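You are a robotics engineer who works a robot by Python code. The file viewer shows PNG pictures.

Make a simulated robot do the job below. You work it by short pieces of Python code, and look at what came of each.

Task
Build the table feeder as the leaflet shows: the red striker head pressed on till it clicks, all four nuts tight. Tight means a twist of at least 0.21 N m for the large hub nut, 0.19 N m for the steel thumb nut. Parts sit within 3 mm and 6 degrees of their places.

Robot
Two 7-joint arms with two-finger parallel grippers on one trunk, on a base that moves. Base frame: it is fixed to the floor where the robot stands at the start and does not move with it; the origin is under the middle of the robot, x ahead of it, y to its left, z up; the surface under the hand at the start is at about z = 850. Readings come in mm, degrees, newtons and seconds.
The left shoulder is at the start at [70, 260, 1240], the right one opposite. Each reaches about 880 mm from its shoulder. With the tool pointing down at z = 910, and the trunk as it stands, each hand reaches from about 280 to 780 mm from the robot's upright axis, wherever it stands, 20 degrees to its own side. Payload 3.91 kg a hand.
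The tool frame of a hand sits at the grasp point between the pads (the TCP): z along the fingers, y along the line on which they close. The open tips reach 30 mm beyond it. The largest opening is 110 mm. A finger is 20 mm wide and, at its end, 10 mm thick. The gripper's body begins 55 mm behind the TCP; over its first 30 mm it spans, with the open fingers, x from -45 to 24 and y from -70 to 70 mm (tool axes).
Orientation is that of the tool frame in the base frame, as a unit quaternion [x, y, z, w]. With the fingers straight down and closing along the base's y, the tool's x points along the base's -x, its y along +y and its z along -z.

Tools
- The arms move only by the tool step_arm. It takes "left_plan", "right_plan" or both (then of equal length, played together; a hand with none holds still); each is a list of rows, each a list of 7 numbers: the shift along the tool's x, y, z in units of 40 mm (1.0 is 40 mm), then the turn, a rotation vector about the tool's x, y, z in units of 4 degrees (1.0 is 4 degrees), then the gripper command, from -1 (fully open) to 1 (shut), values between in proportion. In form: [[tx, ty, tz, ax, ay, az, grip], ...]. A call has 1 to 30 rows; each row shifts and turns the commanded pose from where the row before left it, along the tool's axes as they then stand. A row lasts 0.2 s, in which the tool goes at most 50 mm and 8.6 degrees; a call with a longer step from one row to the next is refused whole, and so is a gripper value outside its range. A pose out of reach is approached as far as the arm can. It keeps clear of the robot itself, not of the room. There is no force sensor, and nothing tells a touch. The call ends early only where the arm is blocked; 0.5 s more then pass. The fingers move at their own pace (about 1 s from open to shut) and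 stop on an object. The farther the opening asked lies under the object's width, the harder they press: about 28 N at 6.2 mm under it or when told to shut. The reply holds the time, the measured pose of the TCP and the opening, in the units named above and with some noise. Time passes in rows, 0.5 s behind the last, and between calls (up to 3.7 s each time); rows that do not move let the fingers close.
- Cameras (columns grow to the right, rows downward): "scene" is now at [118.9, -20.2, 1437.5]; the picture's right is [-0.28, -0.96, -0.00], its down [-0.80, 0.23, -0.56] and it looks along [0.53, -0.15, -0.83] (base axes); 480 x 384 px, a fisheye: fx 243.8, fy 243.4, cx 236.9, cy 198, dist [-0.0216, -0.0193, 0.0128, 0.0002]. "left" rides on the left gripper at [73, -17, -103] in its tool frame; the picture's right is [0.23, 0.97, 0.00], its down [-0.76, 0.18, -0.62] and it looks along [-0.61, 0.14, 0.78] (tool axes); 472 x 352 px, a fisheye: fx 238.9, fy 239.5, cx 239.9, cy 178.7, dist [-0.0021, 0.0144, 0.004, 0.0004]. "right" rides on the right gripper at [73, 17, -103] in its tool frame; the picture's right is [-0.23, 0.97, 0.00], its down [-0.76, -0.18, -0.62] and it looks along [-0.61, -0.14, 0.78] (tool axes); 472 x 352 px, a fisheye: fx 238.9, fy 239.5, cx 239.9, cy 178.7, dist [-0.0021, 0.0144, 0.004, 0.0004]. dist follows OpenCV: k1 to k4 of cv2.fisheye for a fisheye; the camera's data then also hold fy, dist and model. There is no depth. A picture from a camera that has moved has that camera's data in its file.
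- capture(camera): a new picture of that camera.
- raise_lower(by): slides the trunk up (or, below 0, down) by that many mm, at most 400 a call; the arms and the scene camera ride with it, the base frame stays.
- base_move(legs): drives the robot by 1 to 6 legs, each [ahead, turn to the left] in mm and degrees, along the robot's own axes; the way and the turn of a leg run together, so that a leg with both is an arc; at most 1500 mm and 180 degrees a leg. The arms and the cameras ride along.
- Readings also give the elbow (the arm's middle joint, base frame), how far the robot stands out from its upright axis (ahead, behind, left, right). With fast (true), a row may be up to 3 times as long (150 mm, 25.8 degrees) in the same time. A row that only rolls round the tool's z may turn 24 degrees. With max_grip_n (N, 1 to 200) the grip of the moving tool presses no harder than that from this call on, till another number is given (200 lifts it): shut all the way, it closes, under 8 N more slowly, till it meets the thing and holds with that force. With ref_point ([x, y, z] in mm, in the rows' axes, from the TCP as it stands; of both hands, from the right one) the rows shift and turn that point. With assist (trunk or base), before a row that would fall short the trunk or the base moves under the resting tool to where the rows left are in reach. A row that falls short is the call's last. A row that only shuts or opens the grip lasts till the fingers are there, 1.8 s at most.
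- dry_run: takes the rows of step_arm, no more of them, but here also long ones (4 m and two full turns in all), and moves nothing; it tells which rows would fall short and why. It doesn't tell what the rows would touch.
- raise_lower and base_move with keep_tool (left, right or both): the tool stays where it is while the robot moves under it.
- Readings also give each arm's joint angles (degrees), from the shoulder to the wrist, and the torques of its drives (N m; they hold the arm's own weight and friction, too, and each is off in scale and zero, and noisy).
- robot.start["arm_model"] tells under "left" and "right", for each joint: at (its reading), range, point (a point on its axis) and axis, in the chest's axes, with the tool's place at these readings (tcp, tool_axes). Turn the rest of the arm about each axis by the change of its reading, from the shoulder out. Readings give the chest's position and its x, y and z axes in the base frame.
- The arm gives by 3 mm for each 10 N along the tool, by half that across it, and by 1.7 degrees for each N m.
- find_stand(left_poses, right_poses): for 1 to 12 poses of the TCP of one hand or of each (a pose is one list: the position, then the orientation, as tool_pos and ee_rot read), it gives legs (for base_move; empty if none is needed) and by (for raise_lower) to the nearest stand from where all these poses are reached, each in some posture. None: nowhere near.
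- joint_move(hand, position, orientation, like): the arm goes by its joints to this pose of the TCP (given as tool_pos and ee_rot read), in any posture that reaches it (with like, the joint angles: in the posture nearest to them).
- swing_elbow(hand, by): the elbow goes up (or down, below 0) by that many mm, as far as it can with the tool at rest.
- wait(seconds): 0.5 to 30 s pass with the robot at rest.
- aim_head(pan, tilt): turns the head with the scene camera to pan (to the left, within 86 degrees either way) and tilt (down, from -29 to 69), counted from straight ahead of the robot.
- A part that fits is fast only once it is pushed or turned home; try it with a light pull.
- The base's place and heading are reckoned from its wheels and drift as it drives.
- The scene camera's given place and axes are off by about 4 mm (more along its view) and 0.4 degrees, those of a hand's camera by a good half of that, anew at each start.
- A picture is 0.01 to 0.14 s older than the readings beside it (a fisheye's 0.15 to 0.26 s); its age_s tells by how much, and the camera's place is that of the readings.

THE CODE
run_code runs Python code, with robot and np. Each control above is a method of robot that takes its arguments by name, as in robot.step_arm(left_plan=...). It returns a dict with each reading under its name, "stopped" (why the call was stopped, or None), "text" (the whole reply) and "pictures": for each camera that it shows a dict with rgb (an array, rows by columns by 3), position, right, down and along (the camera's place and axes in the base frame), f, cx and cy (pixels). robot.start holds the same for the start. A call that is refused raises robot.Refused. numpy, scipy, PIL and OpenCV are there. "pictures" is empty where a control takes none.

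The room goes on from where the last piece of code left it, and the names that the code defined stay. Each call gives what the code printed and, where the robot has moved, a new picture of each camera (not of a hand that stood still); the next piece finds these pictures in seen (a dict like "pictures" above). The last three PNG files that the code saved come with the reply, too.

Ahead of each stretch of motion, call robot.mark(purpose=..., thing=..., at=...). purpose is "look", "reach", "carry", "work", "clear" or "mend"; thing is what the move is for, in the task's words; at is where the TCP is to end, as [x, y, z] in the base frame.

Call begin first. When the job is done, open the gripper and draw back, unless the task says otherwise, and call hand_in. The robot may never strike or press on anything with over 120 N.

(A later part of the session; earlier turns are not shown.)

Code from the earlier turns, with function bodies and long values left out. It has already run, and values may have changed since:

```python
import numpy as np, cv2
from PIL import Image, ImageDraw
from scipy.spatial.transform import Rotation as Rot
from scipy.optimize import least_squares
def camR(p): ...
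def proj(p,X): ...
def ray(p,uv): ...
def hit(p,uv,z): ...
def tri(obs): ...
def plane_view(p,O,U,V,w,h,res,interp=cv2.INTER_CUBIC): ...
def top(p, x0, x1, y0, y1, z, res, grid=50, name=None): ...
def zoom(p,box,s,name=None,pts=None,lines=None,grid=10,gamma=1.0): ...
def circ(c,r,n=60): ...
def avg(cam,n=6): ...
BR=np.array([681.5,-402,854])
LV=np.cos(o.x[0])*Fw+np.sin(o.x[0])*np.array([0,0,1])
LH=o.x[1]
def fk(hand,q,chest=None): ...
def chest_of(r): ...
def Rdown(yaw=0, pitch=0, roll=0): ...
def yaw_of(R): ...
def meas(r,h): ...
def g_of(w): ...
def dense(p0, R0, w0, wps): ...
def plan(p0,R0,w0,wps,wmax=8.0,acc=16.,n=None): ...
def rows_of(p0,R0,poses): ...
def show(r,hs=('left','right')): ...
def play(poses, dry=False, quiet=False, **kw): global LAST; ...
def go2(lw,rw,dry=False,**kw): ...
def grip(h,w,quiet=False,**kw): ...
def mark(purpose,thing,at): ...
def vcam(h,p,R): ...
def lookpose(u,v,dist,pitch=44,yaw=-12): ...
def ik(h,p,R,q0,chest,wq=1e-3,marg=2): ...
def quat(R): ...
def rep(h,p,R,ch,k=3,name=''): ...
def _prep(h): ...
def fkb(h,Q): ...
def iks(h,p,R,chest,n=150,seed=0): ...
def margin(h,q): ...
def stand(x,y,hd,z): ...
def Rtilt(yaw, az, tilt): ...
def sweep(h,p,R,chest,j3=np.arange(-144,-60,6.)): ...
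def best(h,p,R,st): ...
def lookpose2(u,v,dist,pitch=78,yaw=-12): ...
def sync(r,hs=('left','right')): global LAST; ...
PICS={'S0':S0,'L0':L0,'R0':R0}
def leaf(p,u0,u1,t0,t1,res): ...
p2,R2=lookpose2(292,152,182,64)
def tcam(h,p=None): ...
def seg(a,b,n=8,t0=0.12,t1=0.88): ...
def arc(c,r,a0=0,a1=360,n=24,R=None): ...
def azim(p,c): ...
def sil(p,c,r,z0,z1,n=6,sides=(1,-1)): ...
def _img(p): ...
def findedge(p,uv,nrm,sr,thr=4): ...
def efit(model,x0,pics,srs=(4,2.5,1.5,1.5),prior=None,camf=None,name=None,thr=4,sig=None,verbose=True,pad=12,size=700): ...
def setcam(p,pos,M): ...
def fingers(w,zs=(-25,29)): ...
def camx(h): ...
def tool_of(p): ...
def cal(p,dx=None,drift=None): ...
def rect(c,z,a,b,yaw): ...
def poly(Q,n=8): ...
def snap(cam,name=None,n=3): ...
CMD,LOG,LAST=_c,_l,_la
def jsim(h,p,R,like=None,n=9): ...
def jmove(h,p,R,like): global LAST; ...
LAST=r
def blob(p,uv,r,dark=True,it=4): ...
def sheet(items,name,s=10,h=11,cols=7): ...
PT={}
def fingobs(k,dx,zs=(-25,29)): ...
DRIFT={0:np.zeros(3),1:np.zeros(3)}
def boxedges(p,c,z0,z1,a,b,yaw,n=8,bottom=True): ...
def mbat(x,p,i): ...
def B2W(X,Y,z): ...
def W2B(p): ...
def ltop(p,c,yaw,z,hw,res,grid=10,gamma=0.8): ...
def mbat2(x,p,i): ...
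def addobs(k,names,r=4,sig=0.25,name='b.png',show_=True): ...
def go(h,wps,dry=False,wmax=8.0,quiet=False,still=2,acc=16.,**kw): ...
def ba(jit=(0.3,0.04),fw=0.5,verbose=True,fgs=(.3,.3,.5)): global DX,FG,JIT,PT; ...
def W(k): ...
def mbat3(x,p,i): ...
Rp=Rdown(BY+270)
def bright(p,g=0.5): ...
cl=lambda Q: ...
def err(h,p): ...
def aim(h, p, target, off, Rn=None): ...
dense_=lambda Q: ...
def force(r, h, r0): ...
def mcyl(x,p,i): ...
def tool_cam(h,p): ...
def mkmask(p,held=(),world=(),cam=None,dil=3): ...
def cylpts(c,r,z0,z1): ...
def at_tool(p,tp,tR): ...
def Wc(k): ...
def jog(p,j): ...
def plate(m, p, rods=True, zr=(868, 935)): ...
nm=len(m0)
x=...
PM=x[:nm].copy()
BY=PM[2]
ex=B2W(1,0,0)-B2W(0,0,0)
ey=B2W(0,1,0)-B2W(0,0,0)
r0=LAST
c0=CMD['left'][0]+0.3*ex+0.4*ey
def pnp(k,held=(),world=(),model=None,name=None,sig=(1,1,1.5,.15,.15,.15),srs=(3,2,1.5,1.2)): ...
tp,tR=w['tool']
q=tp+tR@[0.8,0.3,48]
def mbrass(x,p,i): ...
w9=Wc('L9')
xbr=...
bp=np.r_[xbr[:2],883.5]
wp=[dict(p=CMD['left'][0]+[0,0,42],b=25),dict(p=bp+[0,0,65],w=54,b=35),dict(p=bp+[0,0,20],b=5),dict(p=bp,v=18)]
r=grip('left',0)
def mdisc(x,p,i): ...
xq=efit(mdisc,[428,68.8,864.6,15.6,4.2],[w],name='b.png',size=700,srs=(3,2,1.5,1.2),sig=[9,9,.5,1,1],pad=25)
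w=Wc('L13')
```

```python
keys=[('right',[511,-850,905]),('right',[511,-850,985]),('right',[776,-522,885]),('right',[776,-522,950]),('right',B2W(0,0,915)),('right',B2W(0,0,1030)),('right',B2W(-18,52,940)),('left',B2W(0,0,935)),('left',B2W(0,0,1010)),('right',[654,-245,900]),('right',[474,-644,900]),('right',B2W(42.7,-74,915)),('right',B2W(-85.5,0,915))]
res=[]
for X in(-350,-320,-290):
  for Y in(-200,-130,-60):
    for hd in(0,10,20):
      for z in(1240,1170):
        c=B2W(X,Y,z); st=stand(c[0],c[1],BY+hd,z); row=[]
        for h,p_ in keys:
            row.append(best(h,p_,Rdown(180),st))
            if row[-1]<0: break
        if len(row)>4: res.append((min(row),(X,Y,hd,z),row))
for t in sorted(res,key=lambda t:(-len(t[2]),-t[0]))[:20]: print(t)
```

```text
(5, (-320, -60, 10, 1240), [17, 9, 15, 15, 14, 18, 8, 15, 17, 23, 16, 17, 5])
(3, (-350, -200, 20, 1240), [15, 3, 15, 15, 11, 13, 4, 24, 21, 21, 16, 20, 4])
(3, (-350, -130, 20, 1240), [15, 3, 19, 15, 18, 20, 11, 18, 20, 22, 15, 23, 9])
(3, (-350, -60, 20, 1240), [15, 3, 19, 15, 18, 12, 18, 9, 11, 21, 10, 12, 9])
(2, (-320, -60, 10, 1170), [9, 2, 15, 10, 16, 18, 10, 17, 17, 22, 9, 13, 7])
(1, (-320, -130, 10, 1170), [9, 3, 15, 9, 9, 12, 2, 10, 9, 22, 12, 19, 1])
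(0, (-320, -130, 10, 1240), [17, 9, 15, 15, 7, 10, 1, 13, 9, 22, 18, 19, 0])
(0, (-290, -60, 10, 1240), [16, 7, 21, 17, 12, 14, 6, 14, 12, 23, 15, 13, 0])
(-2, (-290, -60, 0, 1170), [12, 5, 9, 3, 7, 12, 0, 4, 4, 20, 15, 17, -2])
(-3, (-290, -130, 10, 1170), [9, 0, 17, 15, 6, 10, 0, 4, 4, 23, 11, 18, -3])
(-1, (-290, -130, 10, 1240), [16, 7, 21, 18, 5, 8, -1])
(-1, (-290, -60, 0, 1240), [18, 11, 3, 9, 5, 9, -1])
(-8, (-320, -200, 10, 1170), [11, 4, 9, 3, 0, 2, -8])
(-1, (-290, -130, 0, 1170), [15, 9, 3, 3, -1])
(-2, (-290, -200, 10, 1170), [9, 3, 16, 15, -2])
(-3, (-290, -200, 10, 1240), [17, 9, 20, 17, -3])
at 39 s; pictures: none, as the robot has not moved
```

```python
OFFB=np.array([0.83,0.0,18.9])
a=zoom(PICS['S1'],(305,80,385,140),9); b=zoom(PICS['L1'],(0,85,80,175),6)
Image.fromarray(np.hstack([a,b])).save('a.png')
zoom(bright(PICS['L3'],.8),(310,0,472,230),5,'b.png')
c=B2W(-328,-68,1240); stB=stand(c[0],c[1],BY+13,1240); print(c)
for h,p_,R in[('right',[511,-850,905],Rdown(BY+147)),('right',[511,-850,975],Rdown(BY+147)),('right',[511,-850,905],Rdown(BY-33)),('right',B2W(0,0,915),Rdown(BY+90)),('right',B2W(0,0,915),Rdown(BY+270)),('right',[776,-522,885],Rdown(BY)),('right',[776,-522,885],Rtilt(BY,BY,20)),('right',[776,-522,885],Rtilt(BY+20,BY,20)),('right',[776,-522,885],Rtilt(BY-20,BY,20)),('left',B2W(0,0,935),Rp)]:
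    sol=sweep(h,p_,R,stB); print(h,np.round(p_),round(yaw_of(R)-BY),[ (q.round().tolist(),round(margin(h,q))) for q in sol[:2]])
```

```text
[ 118.70640006 -102.27326878 1240.        ]
right [ 511 -850  905] 147 [([98.0, 70.0, -126.0, 54.0, -68.0, 19.0, -57.0], 16), ([101.0, 70.0, -132.0, 55.0, -65.0, 21.0, -55.0], 15)]
right [ 511 -850  975] 147 [([116.0, 70.0, -138.0, 57.0, -75.0, 20.0, -58.0], 9), ([113.0, 71.0, -132.0, 55.0, -77.0, 18.0, -60.0], 7)]
right [ 511 -850  905] -33 [([98.0, 70.0, -126.0, 54.0, -68.0, 19.0, 123.0], 16), ([101.0, 70.0, -132.0, 55.0, -65.0, 21.0, 125.0], 15)]
right [ 453. -119.  915.] 90 [([99.0, -7.0, -114.0, 121.0, -64.0, -5.0, 138.0], 16), ([104.0, -9.0, -120.0, 121.0, -55.0, -4.0, 139.0], 14)]
right [ 453. -119.  915.] -90 [([99.0, -7.0, -114.0, 121.0, -64.0, -5.0, -42.0], 16), ([104.0, -9.0, -120.0, 121.0, -55.0, -4.0, -41.0], 14)]
right [ 776 -522  885] 0 [([88.0, 21.0, -126.0, 34.0, -66.0, 29.0, 123.0], 18), ([90.0, 21.0, -132.0, 38.0, -61.0, 32.0, 129.0], 15)]
right [ 776 -522  885] 0 [([89.0, 38.0, -114.0, 71.0, -53.0, -7.0, 137.0], 31), ([87.0, 39.0, -108.0, 70.0, -56.0, -10.0, 134.0], 28)]
right [ 776 -522  885] 19 [([89.0, 38.0, -114.0, 71.0, -53.0, -7.0, 117.0], 31), ([87.0, 39.0, -108.0, 70.0, -56.0, -10.0, 114.0], 28)]
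right [ 776 -522  885] -19 [([89.0, 38.0, -114.0, 71.0, -53.0, -7.0, 157.0], 31), ([87.0, 39.0, -108.0, 70.0, -56.0, -10.0, 154.0], 28)]
left [ 453. -119.  935.] -90 [([98.0, -7.0, -108.0, 120.0, -69.0, -2.0, 112.0], 15), ([104.0, -9.0, -114.0, 120.0, -61.0, -1.0, 113.0], 14)]
at 39 s; pictures: a.png, b.png
```

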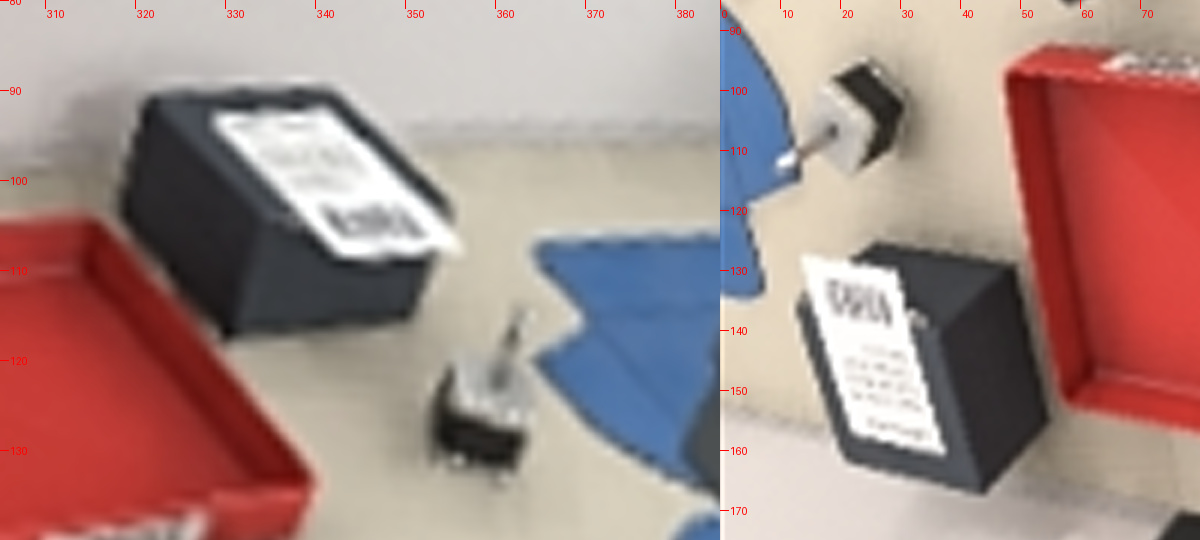

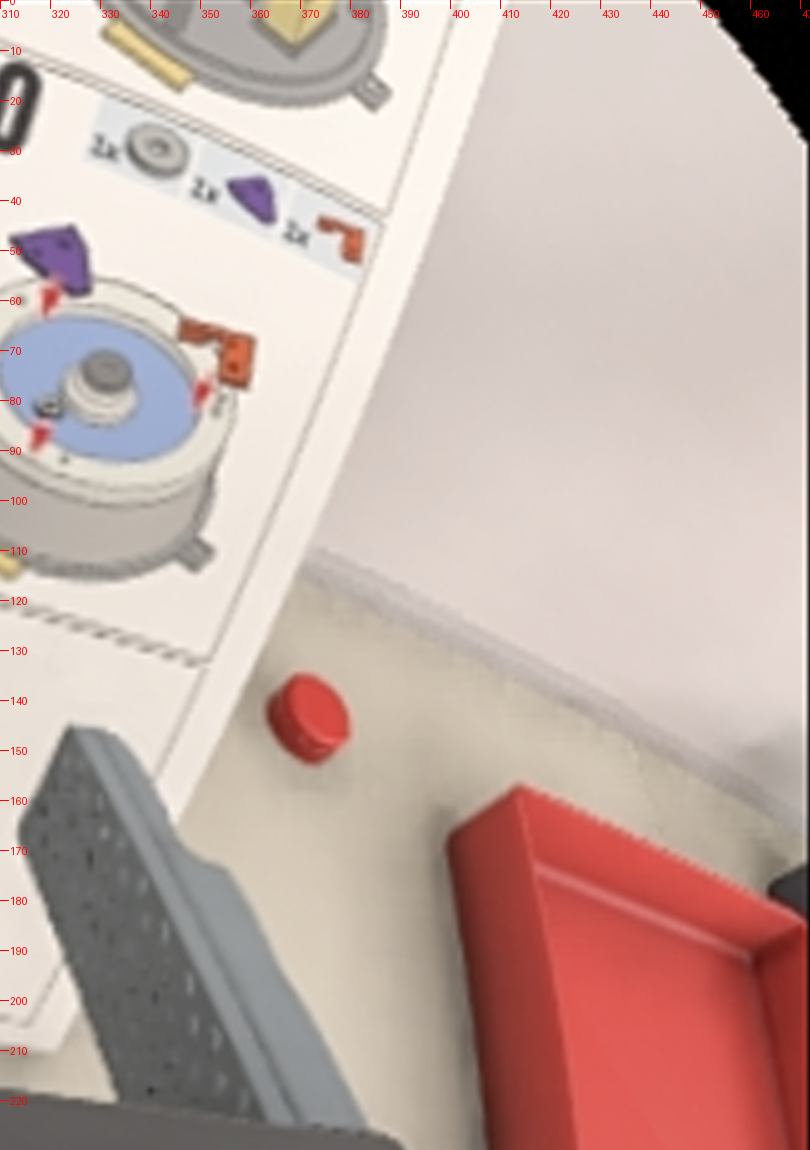

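```python
for a,b in[((356.3,107.3),(13.7,127.5)),((342.5,108.5),(29.5,130)),((321.5,91),(44,167)),((330,117.5),(49,129))]:
    X,res=tri([(W('S1'),a),(W('L1'),b)]); print(W2B(X).round(),X[2].round(),res)
w3=Wc(dict(PICS['L3'],cmd=[p2,R2]))
print('table back edge',[W2B(hit(w3,uv,850)).round() for uv in[(372,114),(420,139),(470,167)]],'wall foot?',[W2B(hit(w3,uv,850)).round() for uv in[(373,110),(420,135),(470,162)]])
print('leaflet BR',W2B(PT['leafBR']),'TR',W2B(BR+LV*LH),'tray corner',W2B(hit(w3,(399.5,168),880)),W2B(hit(w3,(414,157),880)))
xred=efit(lambda x,p,i:[arc([x[0],x[1],x[4]],x[2],azim(p,x)+80,azim(p,x)+280,14),arc([x[0],x[1],x[3]],x[2],azim(p,x)-70,azim(p,x)+70,9)],[776,-523,11,849.5,860],[w3,W('R0'),W('L0'),W('L3b')],name='a.png',size=380,srs=(3,2,1.5,1.2),sig=[9,9,3,.3,5]); print(W2B(xred))
q0=np.array(LAST['right_joint angles']); q1=sweep('right',[511,-850,1000],Rdown(BY+147),stB)[0]; print(q0,q1.round())
for t in np.linspace(0,1,9):
    P,T,pts,_=fk('right',q0+(q1-q0)*t,stB); print(W2B(P).round(),P[2].round(),T[:,2].round(2),'elb',pts[3].round())
```

```text
[ 294. -701.] 926.0 [array([ 0.1, -0.1]), array([ 0.1, -0. ])]
[ 295. -627.] 924.0 [array([ 0.1, -0.1]), array([ 0.2, -0. ])]
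[ 444. -619.] 913.0 [array([ 0.1, -0. ]), array([ 0.1, -0. ])]
[ 328. -608.] 853.0 [array([ 0.1, -0.1]), array([ 0.2, -0. ])]
table back edge [array([ 490., -330.]), array([ 484., -459.]), array([ 482., -674.])] wall foot? [array([ 502., -335.]), array([ 496., -464.]), array([ 500., -685.])]
leaflet BR [ 291.59122242 -216.95822592] TR [ 442.15741634 -209.34374126] tray corner [ 367.78358296 -333.76357458] [ 399.28536912 -376.75961229]
fit [ 774.52 -524.     12.22  849.52  860.62] sd [0.39 0.38 0.28 0.36 0.59] n [14, 23, 23, 21] mad 0.21
[ 413.06214404 -310.44157404]
[ -7.2 128.2  19.  123.2 -74.   36.  137.5] [ 120.   69. -138.   56.  -79.   19.  -60.]
[ 126. -435.] 1190.0 [ 0.  0. -1.] elb [ 232. -657. 1477.]
[ 131. -514.] 1180.0 [ 0.11  0.1  -0.99] elb [ 173. -689. 1437.]
[ 128. -575.] 1139.0 [ 0.19  0.2  -0.96] elb [ 139. -714. 1381.]
[ 129. -609.] 1078.0 [ 0.23  0.29 -0.93] elb [ 133. -732. 1322.]
[ 139. -617.] 1014.0 [ 0.22  0.36 -0.91] elb [ 153. -741. 1271.]
[ 159. -614.] 963.0 [ 0.18  0.38 -0.91] elb [ 192. -744. 1240.]
[ 185. -616.] 937.0 [ 0.11  0.34 -0.94] elb [ 239. -739. 1233.]
[ 215. -641.] 947.0 [ 0.04  0.21 -0.98] elb [ 284. -729. 1253.]
[ 240. -692.] 1000.0 [-0.  0. -1.] elb [ 315. -715. 1295.]
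at 39 s; pictures: a.png
```

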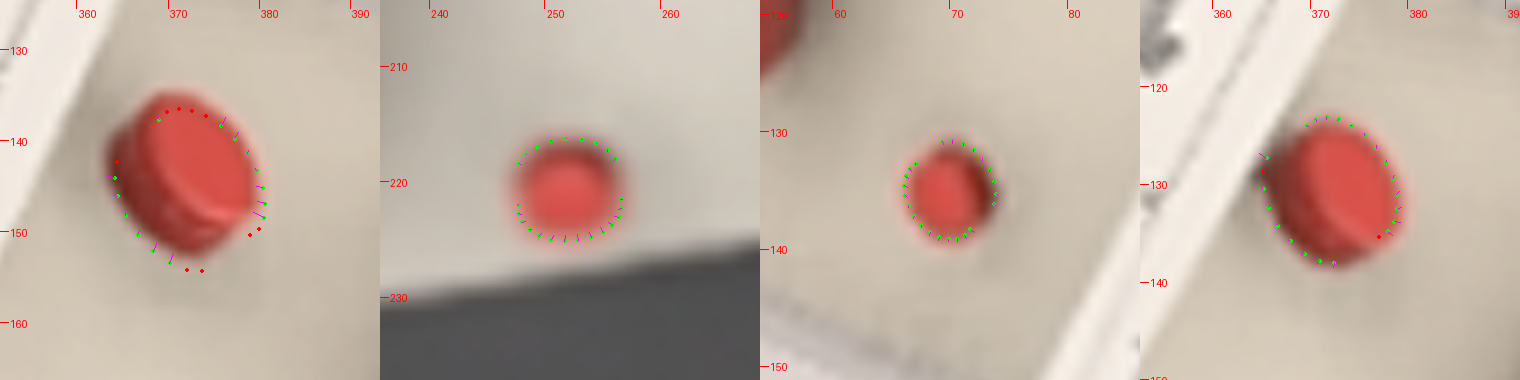

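```python
print('rack foot',W2B(hit(Wc('L6'),(48,169),30)).round(),W2B(hit(Wc('L13'),(57,203),30)).round())
park=B2W(-40,255,1020)
wp=[dict(p=CMD['left'][0]+[0,0,70],b=40),dict(p=park)]
r=go('left',wp,dry=True)
if 'every row' in r['text']:
    mark('carry','brass collar',park); r=go('left',wp,still=0)
```

```text
rack foot [-1125. -1000.] [-1137. -1017.]
7 rows: every row is in reach
t 40.5 stopped None chest [29.6, -4.4, 1241.5]
left [ 479.4  137.9 1020.4] err [0.5 0.4 0.4] [ 0.11  0.23 -0.15] yaw -104.8 w 31.3 
   q [114.5, 38.4, -114.3, 134.6, -70.7, 7.9, 93.3] tq [15.29, -4.13, 6.1, -0.53, -0.08, -0.01, -0.07] elb [498.3, 362.1, 1360.6]
at 40 s; pictures: scene, left
```

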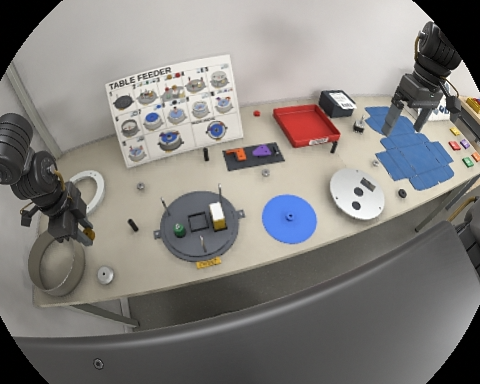

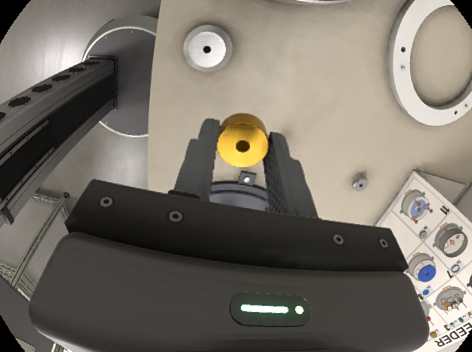

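```python
sb=snap('scene','S2'); lb=robot.capture(camera='left')['pictures']['left']; rb=robot.capture(camera='right')['pictures']['right']; Rbefore=LAST
mark('reach','motor',[511,-850,905])
r=robot.base_move(legs=[[0,-33],[133,0],[0,46]]); print(r['text']); LAST=r; LOG.append({k:v for k,v in r.items() if k!='pictures'})
def planar(Ra,pa,Rb,pb):
    M=Rb@Ra.T; a=np.degrees(np.arctan2(M[1,0]-M[0,1],M[0,0]+M[1,1])); Z=Rot.from_euler('z',a,degrees=True).as_matrix(); return np.r_[(pb-Z@pa),a]
for c,b in(('scene',sb),('left',lb),('right',rb)):
    q=robot.capture(camera=c)['pictures'][c]; print(c,planar(camR(b),b['position'],camR(q),q['position']).round(2))
for h in('left','right'):
    a,b=meas(Rbefore,h),meas(r,h); print(h,planar(a[1],a[0],b[1],b[0]).round(2))
a,b=chest_of(Rbefore),chest_of(r); print(planar(a[1],a[0],b[1],b[0]).round(2))
```

```text
time_s: 45.6
left_tool_pos: [522.9, 136.7, 1019.5]
left_ee_rot: [0.717, 0.697, -0.001, 0.001]
left_width: 31.3
left_joint angles: [114.4, 38.5, -114.1, 134.6, -70.7, 7.7, 93.4]
left_joint torques: [15.35, -3.83, 6.4, -0.68, -0.12, 0.04, -0.02]
left_elbow: [491.9, 361.0, 1360.1]
right_tool_pos: [465.1, -573.5, 1190.9]
right_ee_rot: [0.014, 1.0, 0.0, 0.001]
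right_width: 110.0
right_joint angles: [-7.0, 128.3, 18.9, 123.2, -74.1, 36.1, 137.4]
right_joint torques: [9.29, 13.58, 7.39, -5.56, -0.27, 0.08, 0.37]
right_elbow: [231.3, -656.2, 1478.7]
trunk travel left (down, up): [-750.0, 190.0]
robot x, y, heading: [116.5, -101.8, -1.5]
stands out: [455.0, 284.0, 549.0, 636.0]
chest position: [117.8, -102.9, 1239.6]
chest axes: [[0.9997, -0.0264, -0.0001], [0.0264, 0.9997, 0.0006], [0.0001, -0.0006, 1.0]]
head pan, tilt: [-16.1, 56.2]
scene [  88.45 -106.46   -0.1    13.13]
left [  88.11 -108.1     0.9    13.22]
right [  91.08 -103.82   -1.     13.05]
left [  87.54 -106.82   -0.9    13.17]
right [  88.21 -106.37    0.     13.1 ]
[  87.97 -105.35   -1.9    13.14]
at 46 s; pictures: scene, right, left
```

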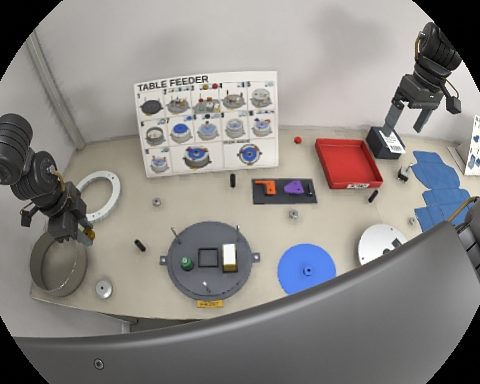

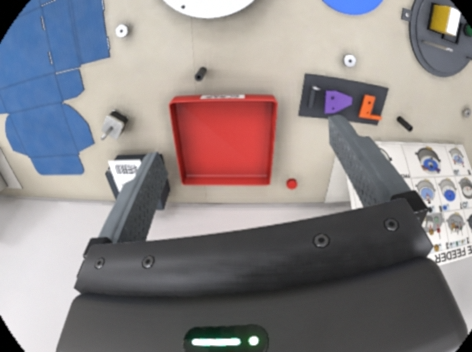

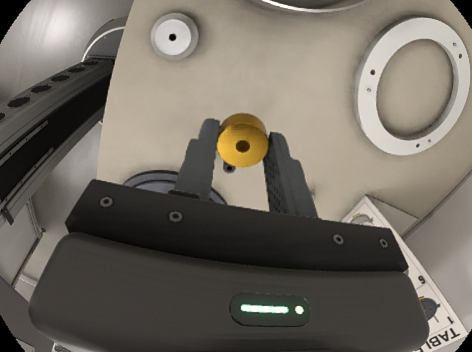

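```python
def apply_planar(T,p,R):
    Z=Rot.from_euler('z',T[2],degrees=True).as_matrix(); return Z@np.array(p,float)+[T[0],T[1],0],Z@R
def inv_planar(T):
    Z=Rot.from_euler('z',-T[2],degrees=True).as_matrix(); return np.r_[-(Z@[T[0],T[1],0])[:2],-T[2]]
for h in CMD: CMD[h][0],CMD[h][1]=apply_planar([88.45,-106.46,13.13],CMD[h][0],CMD[h][1])
STAND=2; DRIFT[2]=np.zeros(3)
snap('scene','S3'); snap('right','R2'); snap('left','L15')
items=[];NEW=[]
for k,ns in(('S3',['cone','nut2','bluehub','deckB','orR','puR','ringA','ringB']),('R2',['nut2','nut3','deckB','orR','puR','puP','orP']),('L15',['cone','ringA','ringB'])):
    for n in ns:
        uv=proj(W(k),PT[n]); c,con=blob(PICS[k],uv,3.5); c,con=blob(PICS[k],c,2.4 if k!='L15' else 3.5)
        NEW.append([k,n,c,0.25]); items.append((PICS[k],c,'%d %s %s'%(len(NEW)-1,k,n))); print(k,n,(c-uv).round(1),round(con))
sheet(items,'a.png',s=8,cols=8)
```

```text
R2 tool by cam [ 467.59 -570.98 1190.22] -cmd [0.56 2.9  0.12] [ 0.04 -0.22 -0.03]
L15 tool by cam [ 522.6   135.52 1020.46] -cmd [-1.02 -0.75  0.46] [-0.03 -0.1  -0.03]
S3 cone [0.1 0.5] 89
S3 nut2 [0.3 0.3] 53
S3 bluehub [0.4 0.5] 88
S3 deckB [0.4 0.3] 58
S3 orR [-7. -2.] 6
S3 puR [0.2 0.5] 41
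S3 ringA [-12.1  -0.7] 0
S3 ringB [-0.2  0.2] 80
R2 nut2 [0.6 0.4] 92
R2 nut3 [0.8 0.2] 94
R2 deckB [0.8 0.3] 101
R2 orR [0.7 0.4] 38
R2 puR [0.8 0.4] 33
R2 puP [0.8 0.5] 24
R2 orP [ 7.5 -0.6] 6
L15 cone [-1.4  1.2] 82
L15 ringA [-1.   0.1] 143
L15 ringB [-0.3  1.8] 139
at 46 s; pictures: a.png
```

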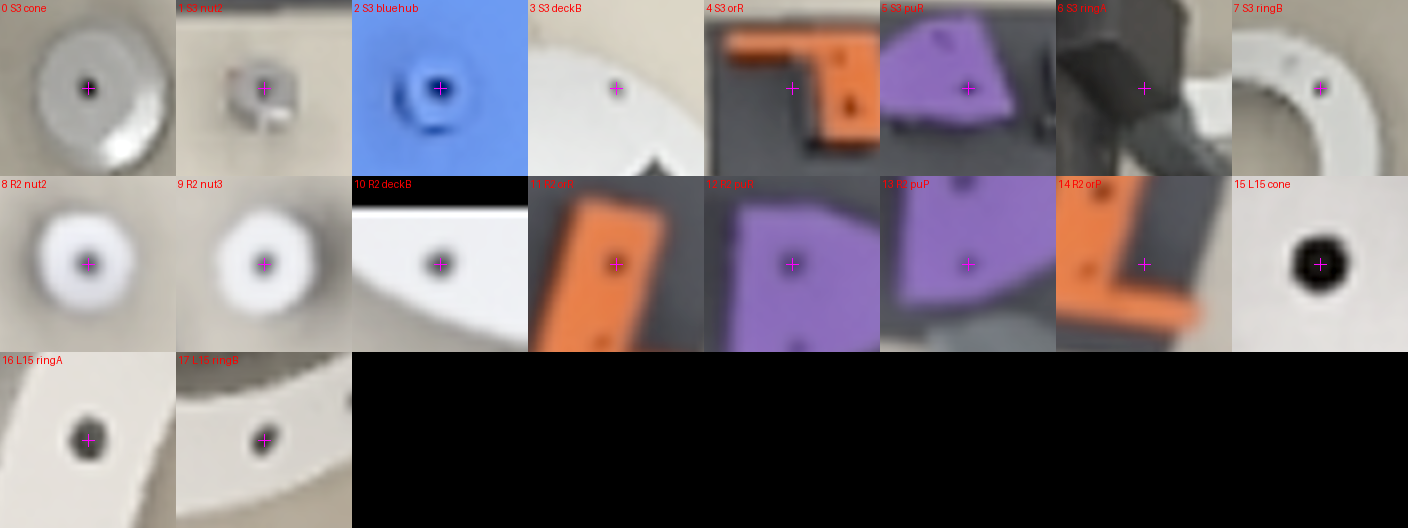

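```python
good=[o for i,o in enumerate(NEW) if i not in(4,6,14)]
def fitdrift(obs):
    def f(x): return np.concatenate([(proj(cal(PICS[k],None,x),PT[n])-uv)/(1 if k[0]=='S' else 2) for k,n,uv,_ in obs])
    o=least_squares(f,np.zeros(3),loss='soft_l1',f_scale=.3); print(o.x.round(2),np.abs(o.fun).mean().round(2)); return o.x
fitdrift([o for o in good if o[0]=='S3']); DRIFT[2]=fitdrift(good)
for h in CMD: CMD[h][0],CMD[h][1]=apply_planar(DRIFT[2],CMD[h][0],CMD[h][1])
def meas(r,h): return apply_planar(DRIFT[STAND],r[h+'_tool_pos'],Rot.from_quat(r[h+'_ee_rot']).as_matrix())
def chest_of(r): return apply_planar(DRIFT[STAND],r['chest position'],np.array(r['chest axes']).T)
def mark(purpose,thing,at): robot.mark(purpose=purpose,thing=thing,at=[float(x) for x in apply_planar(inv_planar(DRIFT[STAND]),at,np.eye(3))[0]])
def jmove(h,p,R,like):
    global LAST
    po,Ro=apply_planar(inv_planar(DRIFT[STAND]),p,R)
    r=robot.joint_move(hand=h,position=[float(x) for x in po],orientation=quat(Ro),like=[float(x) for x in like])
    LAST=r; LOG.append({k:v for k,v in r.items() if k!='pictures'}); CMD[h][0]=np.array(p,float); CMD[h][1]=R; show(r,[h]); return r
def snap(cam,name=None,n=3):
    p=avg(cam,n); p.pop('n'); p['cam']=cam; p['stand']=STAND; p['t']=LAST.get('time_s')
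    if cam!='scene':
        p['w']=LAST[cam+'_width']; p['cmd']=list(CMD[cam]); p['read']=meas(LAST,cam)
        tp,tR=apply_planar(DRIFT[STAND],*tool_of(p)); print(name,'cam-cmd',(tp-CMD[cam][0]).round(2),np.degrees(Rot.from_matrix(tR@CMD[cam][1].T).as_rotvec()).round(2))
    if name: PICS[name]=p
    return p
Image.fromarray(np.hstack([ltop(W(k),[511,-850],BY-33,888,50,0.2,10) for k in('R2','L1','R0')])).save('a.png')
wp=[dict(p=B2W(170,-600,1080),R=Rdown(BY+100),w=64,b=80),dict(p=[511,-850,985],R=Rdown(BY+147))]
go('right',wp,dry=True)
wp2=[dict(p=B2W(170,-600,1080),R=Rdown(BY-10),w=64,b=80),dict(p=[511,-850,985],R=Rdown(BY-33))]
go('right',wp2,dry=True)
```

```text
[ 1.45  0.23 -0.01] 0.09
[ 1.03  0.8  -0.07] 0.28
20 rows: every row is in reach
11 rows: every row is in reach
at 46 s; pictures: scene, a.png
```

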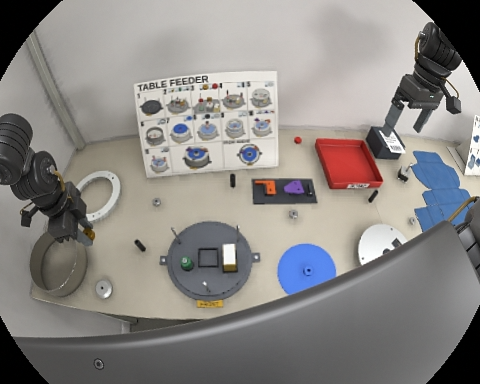

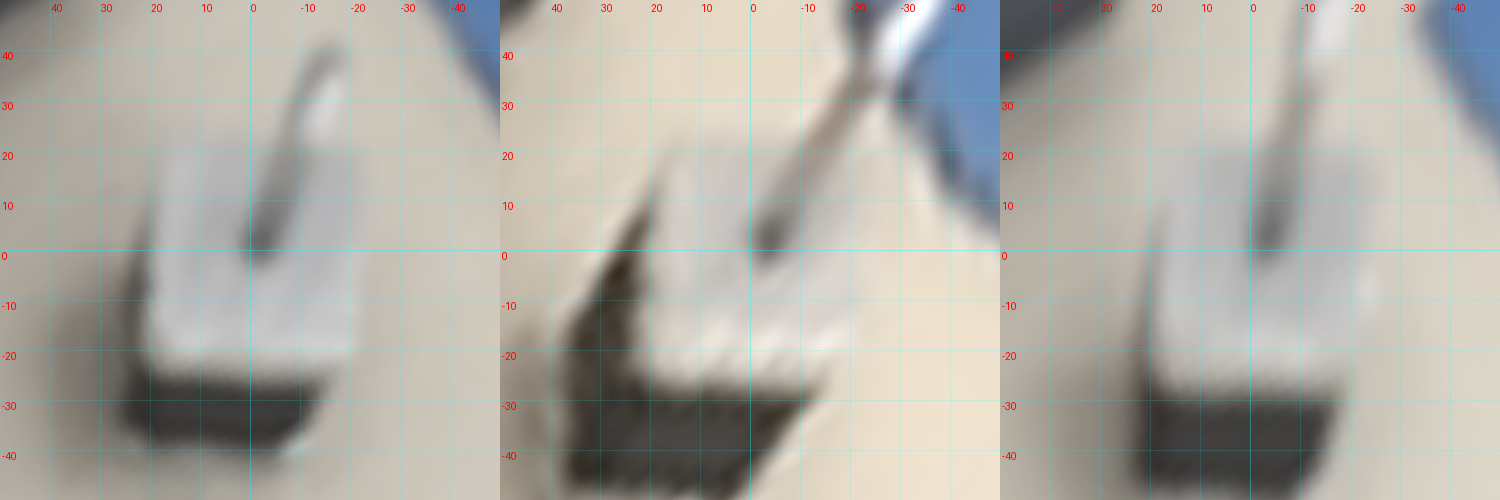

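```python
def jsim(h,p,R,like=None,n=9):
    ch=chest_of(LAST); q0=np.array(LAST[h+'_joint angles']); q1=sweep(h,p,R,ch)[0] if like is None else ik(h,np.array(p,float),R,like,ch)[0]
    print('from',q0.round(),'to',q1.round(),'m',round(margin(h,q1))); out=[]
    for t in np.linspace(0,1,n):
        P,T,pts,_=fk(h,q0+(q1-q0)*t,ch); tips=[P+T@np.array(x) for x in[(10,65,30),(10,-65,30),(-10,65,30),(-10,-65,30),(100,0,-103)]]
        out.append((W2B(P).round().tolist(),round(min(x[2] for x in tips))))
    print(out); return q1,min(o[1] for o in out)
for p_ in(B2W(190,-640,1050),B2W(200,-650,1030),B2W(160,-600,1060),[511,-851,1000]):
    jsim('right',p_,Rdown(BY-34))
# would rows alone go on from the motor to the plate?
go('right',[dict(p=[511,-850,985],R=Rdown(BY-33)),dict(p=B2W(0,0,1020),R=Rdown(BY+90)),dict(p=B2W(0,0,920))],dry=True)
```

```text
from [ -7. 128.  19. 123. -74.  36. 137.] to [ 145.   78. -144.   82.  -92.    9.  136.] m -8
[([126.0, -435.0], 1161), ([117.0, -517.0], 1151), ([103.0, -574.0], 1110), ([99.0, -599.0], 1052), ([109.0, -598.0], 997), ([130.0, -587.0], 960), ([156.0, -581.0], 950), ([179.0, -597.0], 970), ([190.0, -640.0], 1020)]
from [ -7. 128.  19. 123. -74.  36. 137.] to [ 140.   77. -144.   78.  -87.   11.  133.] m -3
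[([126.0, -435.0], 1161), ([120.0, -516.0], 1149), ([108.0, -573.0], 1105), ([105.0, -600.0], 1046), ([115.0, -601.0], 988), ([136.0, -591.0], 947), ([162.0, -587.0], 933), ([186.0, -605.0], 950), ([200.0, -650.0], 1000)]
from [ -7. 128.  19. 123. -74.  36. 137.] to [ 153.   82. -144.   97.  -98.    8.  147.] m -14
[([126.0, -435.0], 1161), ([109.0, -516.0], 1155), ([88.0, -569.0], 1116), ([79.0, -589.0], 1061), ([86.0, -584.0], 1011), ([106.0, -569.0], 978), ([129.0, -558.0], 970), ([150.0, -567.0], 988), ([160.0, -600.0], 1030)]
from [ -7. 128.  19. 123. -74.  36. 137.] to [ 120.   69. -138.   56.  -79.   19.  121.] m 5
[([126.0, -435.0], 1161), ([131.0, -514.0], 1141), ([128.0, -576.0], 1092), ([129.0, -610.0], 1025), ([139.0, -618.0], 958), ([159.0, -614.0], 908), ([185.0, -617.0], 887), ([215.0, -642.0], 905), ([241.0, -693.0], 970)]
28 rows: right hand would fall short: row 21, 22, 23, 24, 25, 26, 27, 28 (row 21: joint 1, 2, 4 at its end (1 is at the shoulder); short by 47.0 mm and 8.0 degrees; another posture of the arm reaches the last pose; with assist the robot looks for a place from which the rows are in reach)
at 46 s; pictures: scene
```

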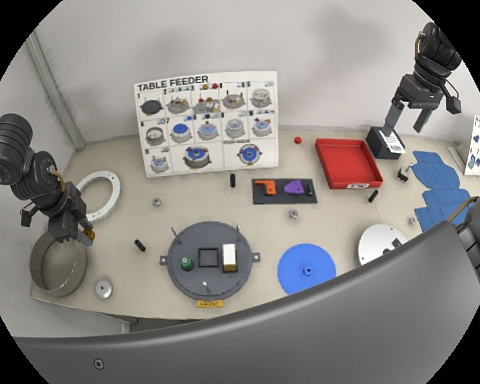

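```python
for p_,t in((B2W(225,-675,1080),20),(B2W(225,-675,1100),25),(B2W(215,-665,1120),28)):
    jsim('right',p_,Rtilt(BY-34,BY-40,t))
```

```text
from [ -7. 128.  19. 123. -74.  36. 137.] to [ 155.   83. -144.   88.  -89.  -10.  137.] m -5
[([126.0, -435.0], 1161), ([121.0, -521.0], 1161), ([110.0, -585.0], 1126), ([108.0, -619.0], 1072), ([123.0, -627.0], 1019), ([151.0, -621.0], 985), ([184.0, -618.0], 977), ([212.0, -634.0], 1000), ([225.0, -675.0], 1046)]
from [ -7. 128.  19. 123. -74.  36. 137.] to [ 160.   85. -144.   92.  -92.  -16.  139.] m -8
[([126.0, -435.0], 1161), ([120.0, -523.0], 1164), ([107.0, -588.0], 1132), ([105.0, -623.0], 1080), ([120.0, -631.0], 1029), ([149.0, -625.0], 997), ([183.0, -622.0], 992), ([213.0, -636.0], 1018), ([225.0, -675.0], 1066)]
from [ -7. 128.  19. 123. -74.  36. 137.] to [ 166.   86. -144.   98.  -98.  -18.  144.] m -14
[([126.0, -435.0], 1161), ([117.0, -524.0], 1166), ([101.0, -589.0], 1136), ([96.0, -622.0], 1085), ([111.0, -629.0], 1037), ([140.0, -621.0], 1008), ([175.0, -617.0], 1007), ([203.0, -630.0], 1037), ([215.0, -665.0], 1086)]
at 46 s; pictures: none, as the robot has not moved
```

```python
ch=chest_of(LAST); q0=np.array(LAST['right_joint angles']); out=[]
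for X,Y in((240,-692),(220,-620),(200,-550),(260,-640)):
  for z in(1040,1070,1100):
    for az,t in((0,0),(30,15),(30,30),(70,20),(0,25)):
        R=Rtilt(BY-34,BY+az,t); sol=sweep('right',B2W(X,Y,z),R,ch)
        if not sol: continue
        q1=sol[0]; P,T,_,_=fkb('right',q0+(q1-q0)*np.linspace(0,1,11)[:,None]); low=(P[:,2]+30*T[:,2,2]-65*np.abs(T[:,2,1])).min()+ch[0][2]
        if margin('right',q1)>=5: out.append((round(low),X,Y,z,az,t,round(margin('right',q1)),q1.round().tolist()))
for o in sorted(out,reverse=True)[:15]: print(o)
```

```text
(1045, 200, -550, 1100, 30, 30, 5, [86.0, 97.0, -66.0, 109.0, -79.0, 9.0, 153.0])
(1015, 220, -620, 1070, 30, 30, 11, [77.0, 97.0, -66.0, 93.0, -73.0, 12.0, 137.0])
(1015, 200, -550, 1070, 30, 30, 14, [77.0, 98.0, -66.0, 110.0, -70.0, 7.0, 152.0])
(998, 240, -692, 1040, 0, 25, 11, [74.0, 93.0, -66.0, 82.0, -73.0, -1.0, 126.0])
(998, 220, -620, 1040, 0, 25, 11, [73.0, 95.0, -66.0, 101.0, -73.0, -5.0, 143.0])
(998, 200, -550, 1040, 0, 25, 6, [75.0, 94.0, -66.0, 117.0, -78.0, -10.0, 159.0])
(986, 260, -640, 1070, 30, 30, 8, [151.0, 89.0, -138.0, 78.0, -76.0, 12.0, 128.0])
(986, 260, -640, 1070, 0, 25, 6, [151.0, 88.0, -138.0, 88.0, -78.0, -4.0, 136.0])
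(985, 260, -640, 1040, 30, 30, 14, [74.0, 90.0, -66.0, 80.0, -70.0, 12.0, 129.0])
(985, 240, -692, 1040, 30, 30, 11, [74.0, 92.0, -66.0, 69.0, -73.0, 16.0, 118.0])
(985, 220, -620, 1040, 30, 30, 20, [69.0, 98.0, -66.0, 94.0, -64.0, 13.0, 138.0])
(985, 200, -550, 1040, 30, 30, 23, [68.0, 99.0, -66.0, 111.0, -61.0, 6.0, 152.0])
(973, 260, -640, 1040, 0, 25, 10, [140.0, 89.0, -132.0, 89.0, -74.0, -5.0, 136.0])
(945, 260, -640, 1040, 30, 15, 8, [136.0, 78.0, -138.0, 73.0, -76.0, 15.0, 132.0])
(923, 260, -640, 1040, 70, 20, 5, [125.0, 71.0, -138.0, 55.0, -79.0, 37.0, 120.0])
at 46 s; pictures: none, as the robot has not moved
```

```python
pj=B2W(235,-655,1040); Rj=Rtilt(BY-34,BY+20,28)
sol=sweep('right',pj,Rj,ch); print([q.round().tolist() for q in sol])
like=min(sol,key=lambda q:abs(q[2]+108)); q1,low=jsim('right',pj,Rj,like)
if low>965 and margin('right',q1)>5:
    mark('reach','motor',[511,-851,900]); jmove('right',pj,Rj,q1)
    wp=[dict(p=[511,-851,975],R=Rdown(BY-34),w=64)]
    r=go('right',wp,dry=True)
    if 'every row' in r['text']:
        go('right',wp); p=snap('right','R3',4); zoom(p,(0,0,472,260),3,'a.png')
```

```text
[[71.0, 95.0, -66.0, 86.0, -68.0, 8.0, 131.0], [79.0, 95.0, -72.0, 86.0, -70.0, 8.0, 131.0], [86.0, 95.0, -78.0, 86.0, -71.0, 7.0, 130.0], [93.0, 95.0, -84.0, 86.0, -71.0, 7.0, 130.0], [99.0, 95.0, -90.0, 86.0, -72.0, 6.0, 129.0], [106.0, 95.0, -96.0, 85.0, -73.0, 5.0, 129.0], [113.0, 95.0, -102.0, 85.0, -74.0, 5.0, 129.0], [120.0, 95.0, -108.0, 85.0, -75.0, 4.0, 128.0], [127.0, 95.0, -114.0, 85.0, -76.0, 4.0, 128.0], [135.0, 95.0, -120.0, 84.0, -77.0, 3.0, 127.0], [142.0, 96.0, -126.0, 84.0, -78.0, 2.0, 127.0], [150.0, 96.0, -132.0, 84.0, -80.0, 1.0, 126.0], [158.0, 97.0, -138.0, 83.0, -82.0, -0.0, 126.0], [167.0, 99.0, -144.0, 82.0, -85.0, -3.0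, 125.0]]
from [ -7. 128.  19. 123. -74.  36. 137.] to [ 120.   95. -108.   85.  -75.    4.  128.] m 9
[([126.0, -435.0], 1161), ([131.0, -501.0], 1168), ([129.0, -561.0], 1155), ([128.0, -607.0], 1124), ([134.0, -636.0], 1082), ([150.0, -650.0], 1041), ([175.0, -652.0], 1007), ([205.0, -651.0], 988), ([235.0, -655.0], 986)]
t 50.3 stopped None chest [117.6, -103.2, 1237.6]
right [ 514.63039676 -813.63799184 1040.        ] err [-0.6 -1.2  0. ] [ 0.08 -0.04  0.15] yaw -45.0 w 110.0 
   q [110.3, 94.5, -99.1, 85.0, -73.9, 5.4, 128.4] tq [6.79, -6.97, 10.09, -1.03, 0.64, 0.22, 0.36] elb [173.5, -745.8, 1232.2]
7 rows: every row is in reach
t 52.6 stopped None chest [118.0, -102.5, 1238.5]
right [ 512.08414852 -851.13487998  975.5       ] err [ 1.1 -0.1  0.5] [ 0.06 -0.15  0.04] yaw -48.6 w 64.1 
   q [106.0, 71.8, -118.2, 52.7, -82.3, 11.7, 117.4] tq [13.71, -5.9, 7.08, -2.57, -0.25, 0.04, 0.38] elb [313.9, -718.6, 1269.6]
R3 cam-cmd [ 0.45  0.64 -0.03] [-0.12 -0.21  0.1 ]
at 53 s; pictures: scene, right, a.png
```

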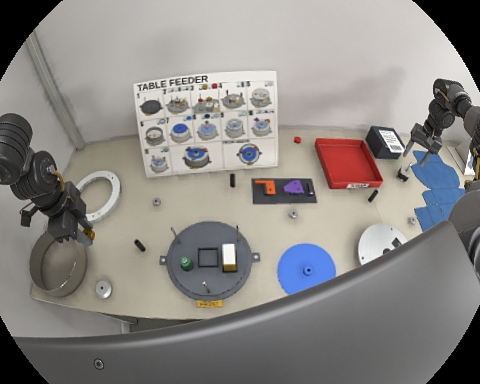

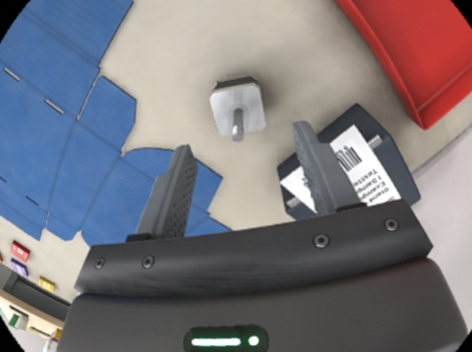

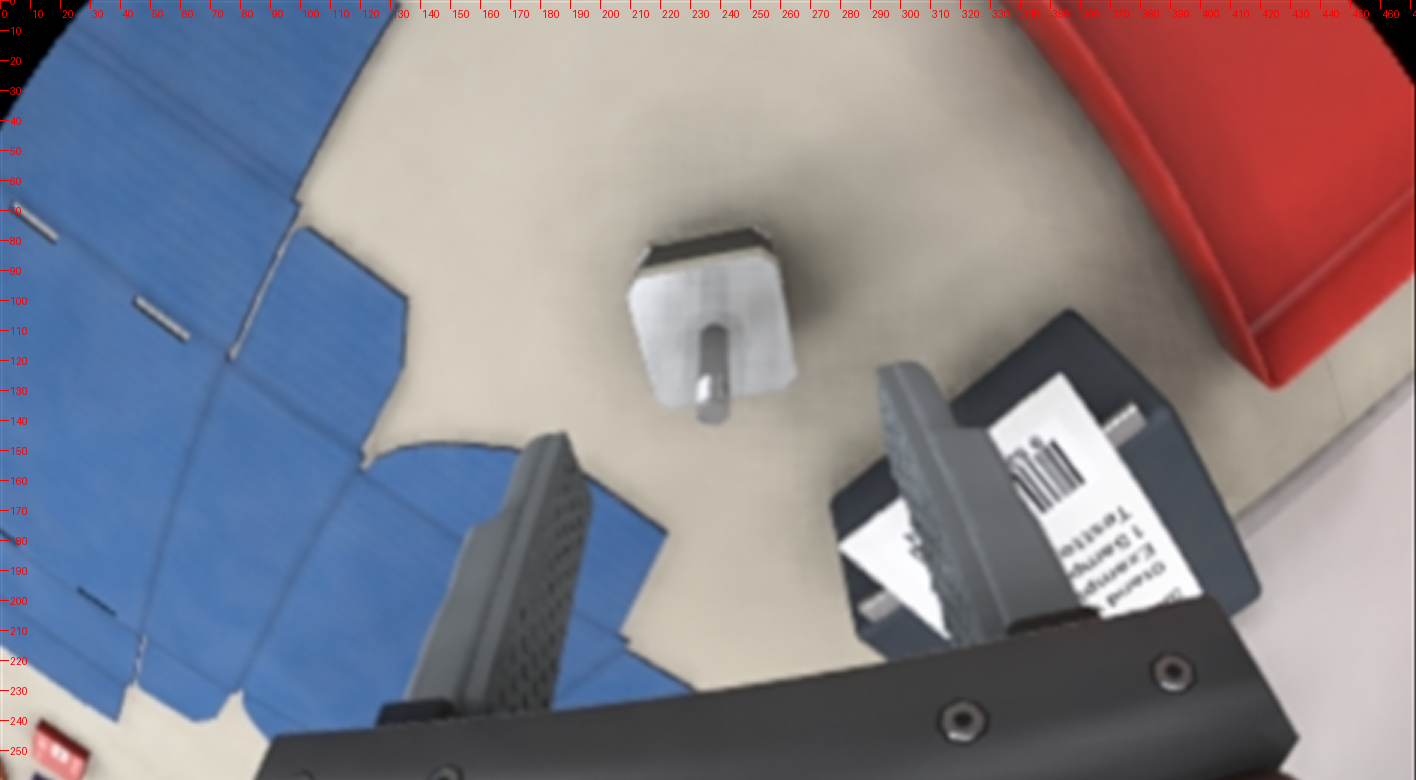

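```python
def mmot(x,p,i):
    T=rect(x[:2],x[2],x[3],x[3],x[4]); E=[seg(T[j],T[(j+1)%4],8,.18,.82) for j in range(4)]
    az=azim(p,x); return E+sil(p,x,x[5],x[2]+4,x[6]-4,8)+[arc([x[0],x[1],x[6]],x[5]-.6,az+120,az+240,5)]
w=Wc('R3'); w['mask']=mkmask(w,dil=1)
xm=efit(mmot,[511,-851,888,42.3,BY-34,3.2,936],[w,W('R2'),W('L1')],name='a.png',size=500,srs=(3,2,1.5,1.2),sig=[5,5,4,.5,5,1,5],thr=2.5)
Rm=Rdown(xm[4]); pm=np.r_[xm[:2],900]
wp=[dict(p=pm+[0,0,45],R=Rm,b=10),dict(p=pm,v=22)]
r=go('right',wp,dry=True)
```

```text
fit [ 509.52 -848.03  892.63   41.54  -51.4     4.37  934.94] sd [0.2  0.4  0.86 0.35 0.7  0.17 0.82] n [29, 42, 39] mad 0.24
5 rows: every row is in reach
at 53 s; pictures: scene, a.png
```

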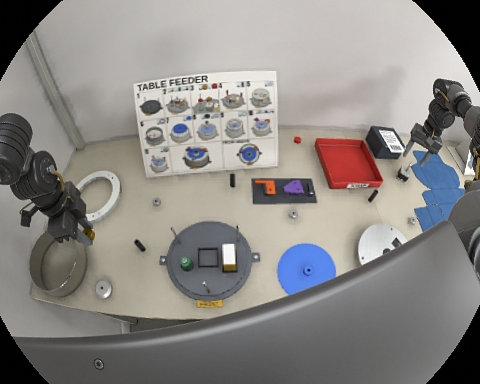

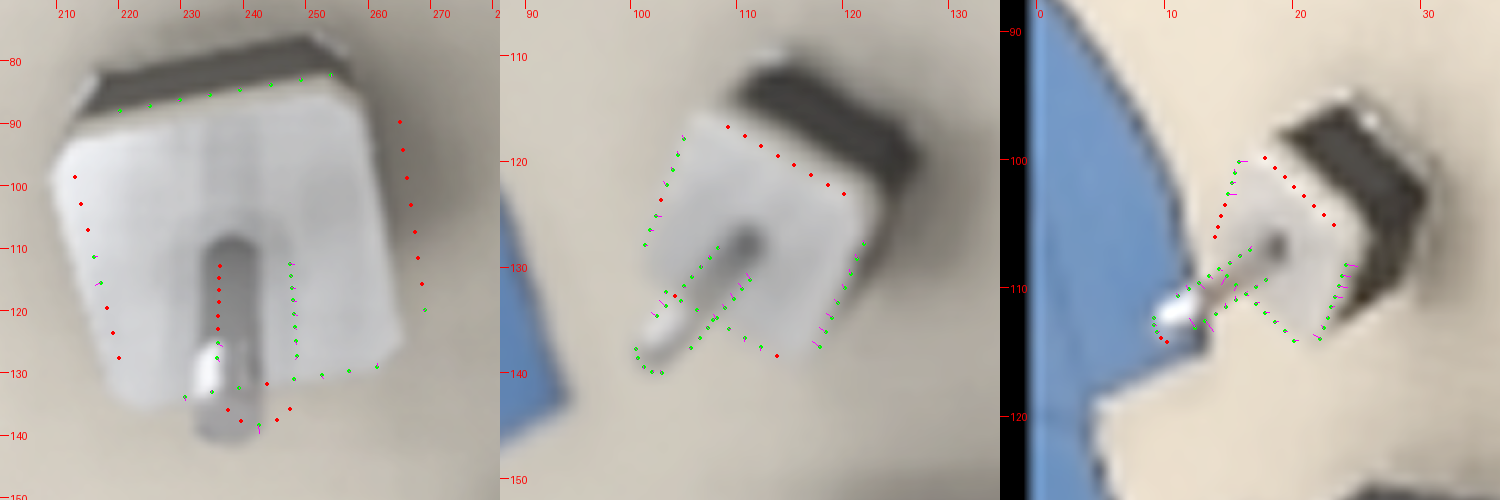

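```python
print(hit(w,(237.7,112),888).round(1),hit(w,(237.5,137.5),936).round(1),tri([(w,(237.7,112)),(W('R2'),(111,127.7)),(W('L1'),(18.8,106.8))]))
def mmot(x,p,i):
    T=rect(x[:2],x[2],x[3],x[3],x[4]); E=[seg(T[j],T[(j+1)%4],8,.18,.82) for j in range(4)]
    az=azim(p,x); return E+sil(p,x,x[5],x[2]+4,x[6]-4,8)+[arc([x[0],x[1],x[6]],x[5]-.6,az+120,az+240,5),arc([x[0],x[1],x[2]],x[5],az-60,az+60,5)]
c=hit(w,(237.7,112),888)
xm=efit(mmot,[c[0],c[1],888,42.3,BY-36,3.5,936],[w],name='a.png',size=700,srs=(2,1.5,1.2),sig=[5,5,1,.5,5,1,5],thr=2.5)
```

```text
[ 508.8 -853.6  888. ] [ 507.9 -851.8  936. ] (array([ 509.36244587, -852.78420503,  888.71068655]), [array([ 1.1, -0.1]), array([-0.5, -0.2]), array([ 0.1, -0. ])])
fit [ 508.71 -853.08  887.67   41.41  -49.87    3.74  933.64] sd [0.29 0.54 1.39 0.36 0.58 0.09 1.18] n [51] mad 0.16
at 53 s; pictures: a.png
```

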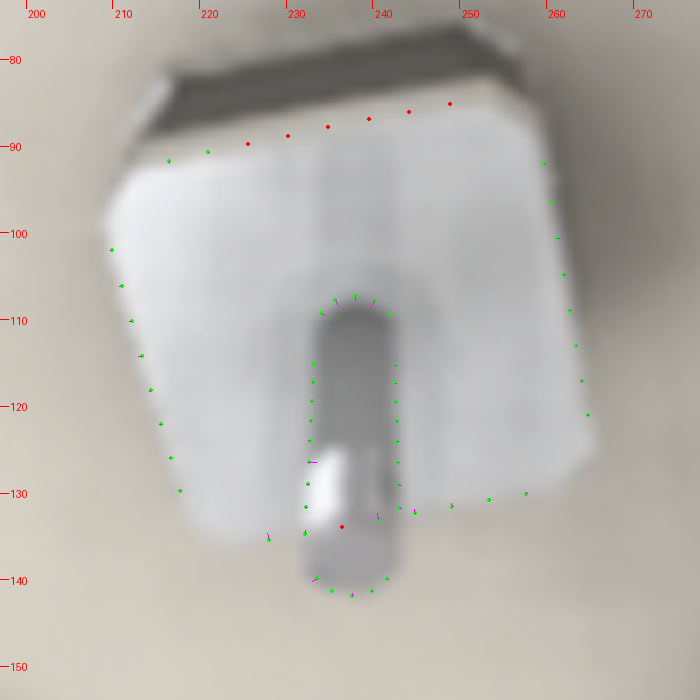

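```python
Rm=Rdown(xm[4]); pm=np.r_[xm[:2],900]
r=go('right',[dict(p=pm+[0,0,45],R=Rm,b=10),dict(p=pm,v=22)],still=0)
r=grip('right',0)
p=snap('right','R4',4); w=Wc('R4'); w['mask']=mkmask(w,dil=0)
def mmot2(x,p,i):
    T=rect(x[:2],x[2],x[3],x[3],x[4]); B=rect(x[:2],x[7],x[3],x[3],x[4]); E=[seg(T[3],T[0],10,.2,.8),seg(T[1],T[2],10,.2,.8),seg(B[1],B[2],8,.2,.8)]
    az=azim(p,x); return E+sil(p,x,x[5],x[2]+4,x[6]-14,10)+[arc([x[0],x[1],x[2]],x[5],az-60,az+60,5)]
xm2=efit(mmot2,np.r_[xm,849.5],[w],name='a.png',size=800,srs=(3,2,1.5,1.2),sig=[5,5,.7,.5,5,1,5,.5],thr=2.5,pad=25)
print('in tool',w['tool'][1].T@(np.r_[xm2[:2],xm2[7]]-w['tool'][0]))
```

```text
t 54.1 stopped None chest [117.9, -102.5, 1238.5]
right [ 507.28230216 -852.62895882  899.3       ] err [-1.4  0.5 -0.7] [-0.15 -0.06  0.1 ] yaw -49.8 w 64.1 
   q [91.9, 71.1, -116.3, 52.1, -70.5, 15.2, 121.6] tq [14.06, 0.06, 6.8, -3.06, -0.23, 0.0, 0.42] elb [323.7, -716.8, 1230.9]
t 55.7 stopped None chest [118.2, -102.7, 1238.5]
right [ 507.58045193 -854.12932768  900.2       ] err [-1.1 -1.   0.2] [-0.1  -0.21  0.1 ] yaw -49.8 w 41.5 
   q [91.9, 71.0, -116.3, 51.7, -70.5, 15.3, 121.4] tq [14.04, -0.83, 7.05, -3.5, -0.24, 0.1, 0.42] elb [321.8, -714.8, 1230.3]
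R4 cam-cmd [-0.81  0.6  -1.29] [-0.07 -0.2   0.02]
fit [ 509.98 -855.3   886.59   42.71  -50.      3.91  933.64  849.94] sd [0.28 0.51 0.83 0.39 0.57 0.06 6.67 1.  ] n [48] mad 0.17
in tool [-2.51833576 -0.46446127 50.05509861]
at 56 s; pictures: scene, right, a.png
```

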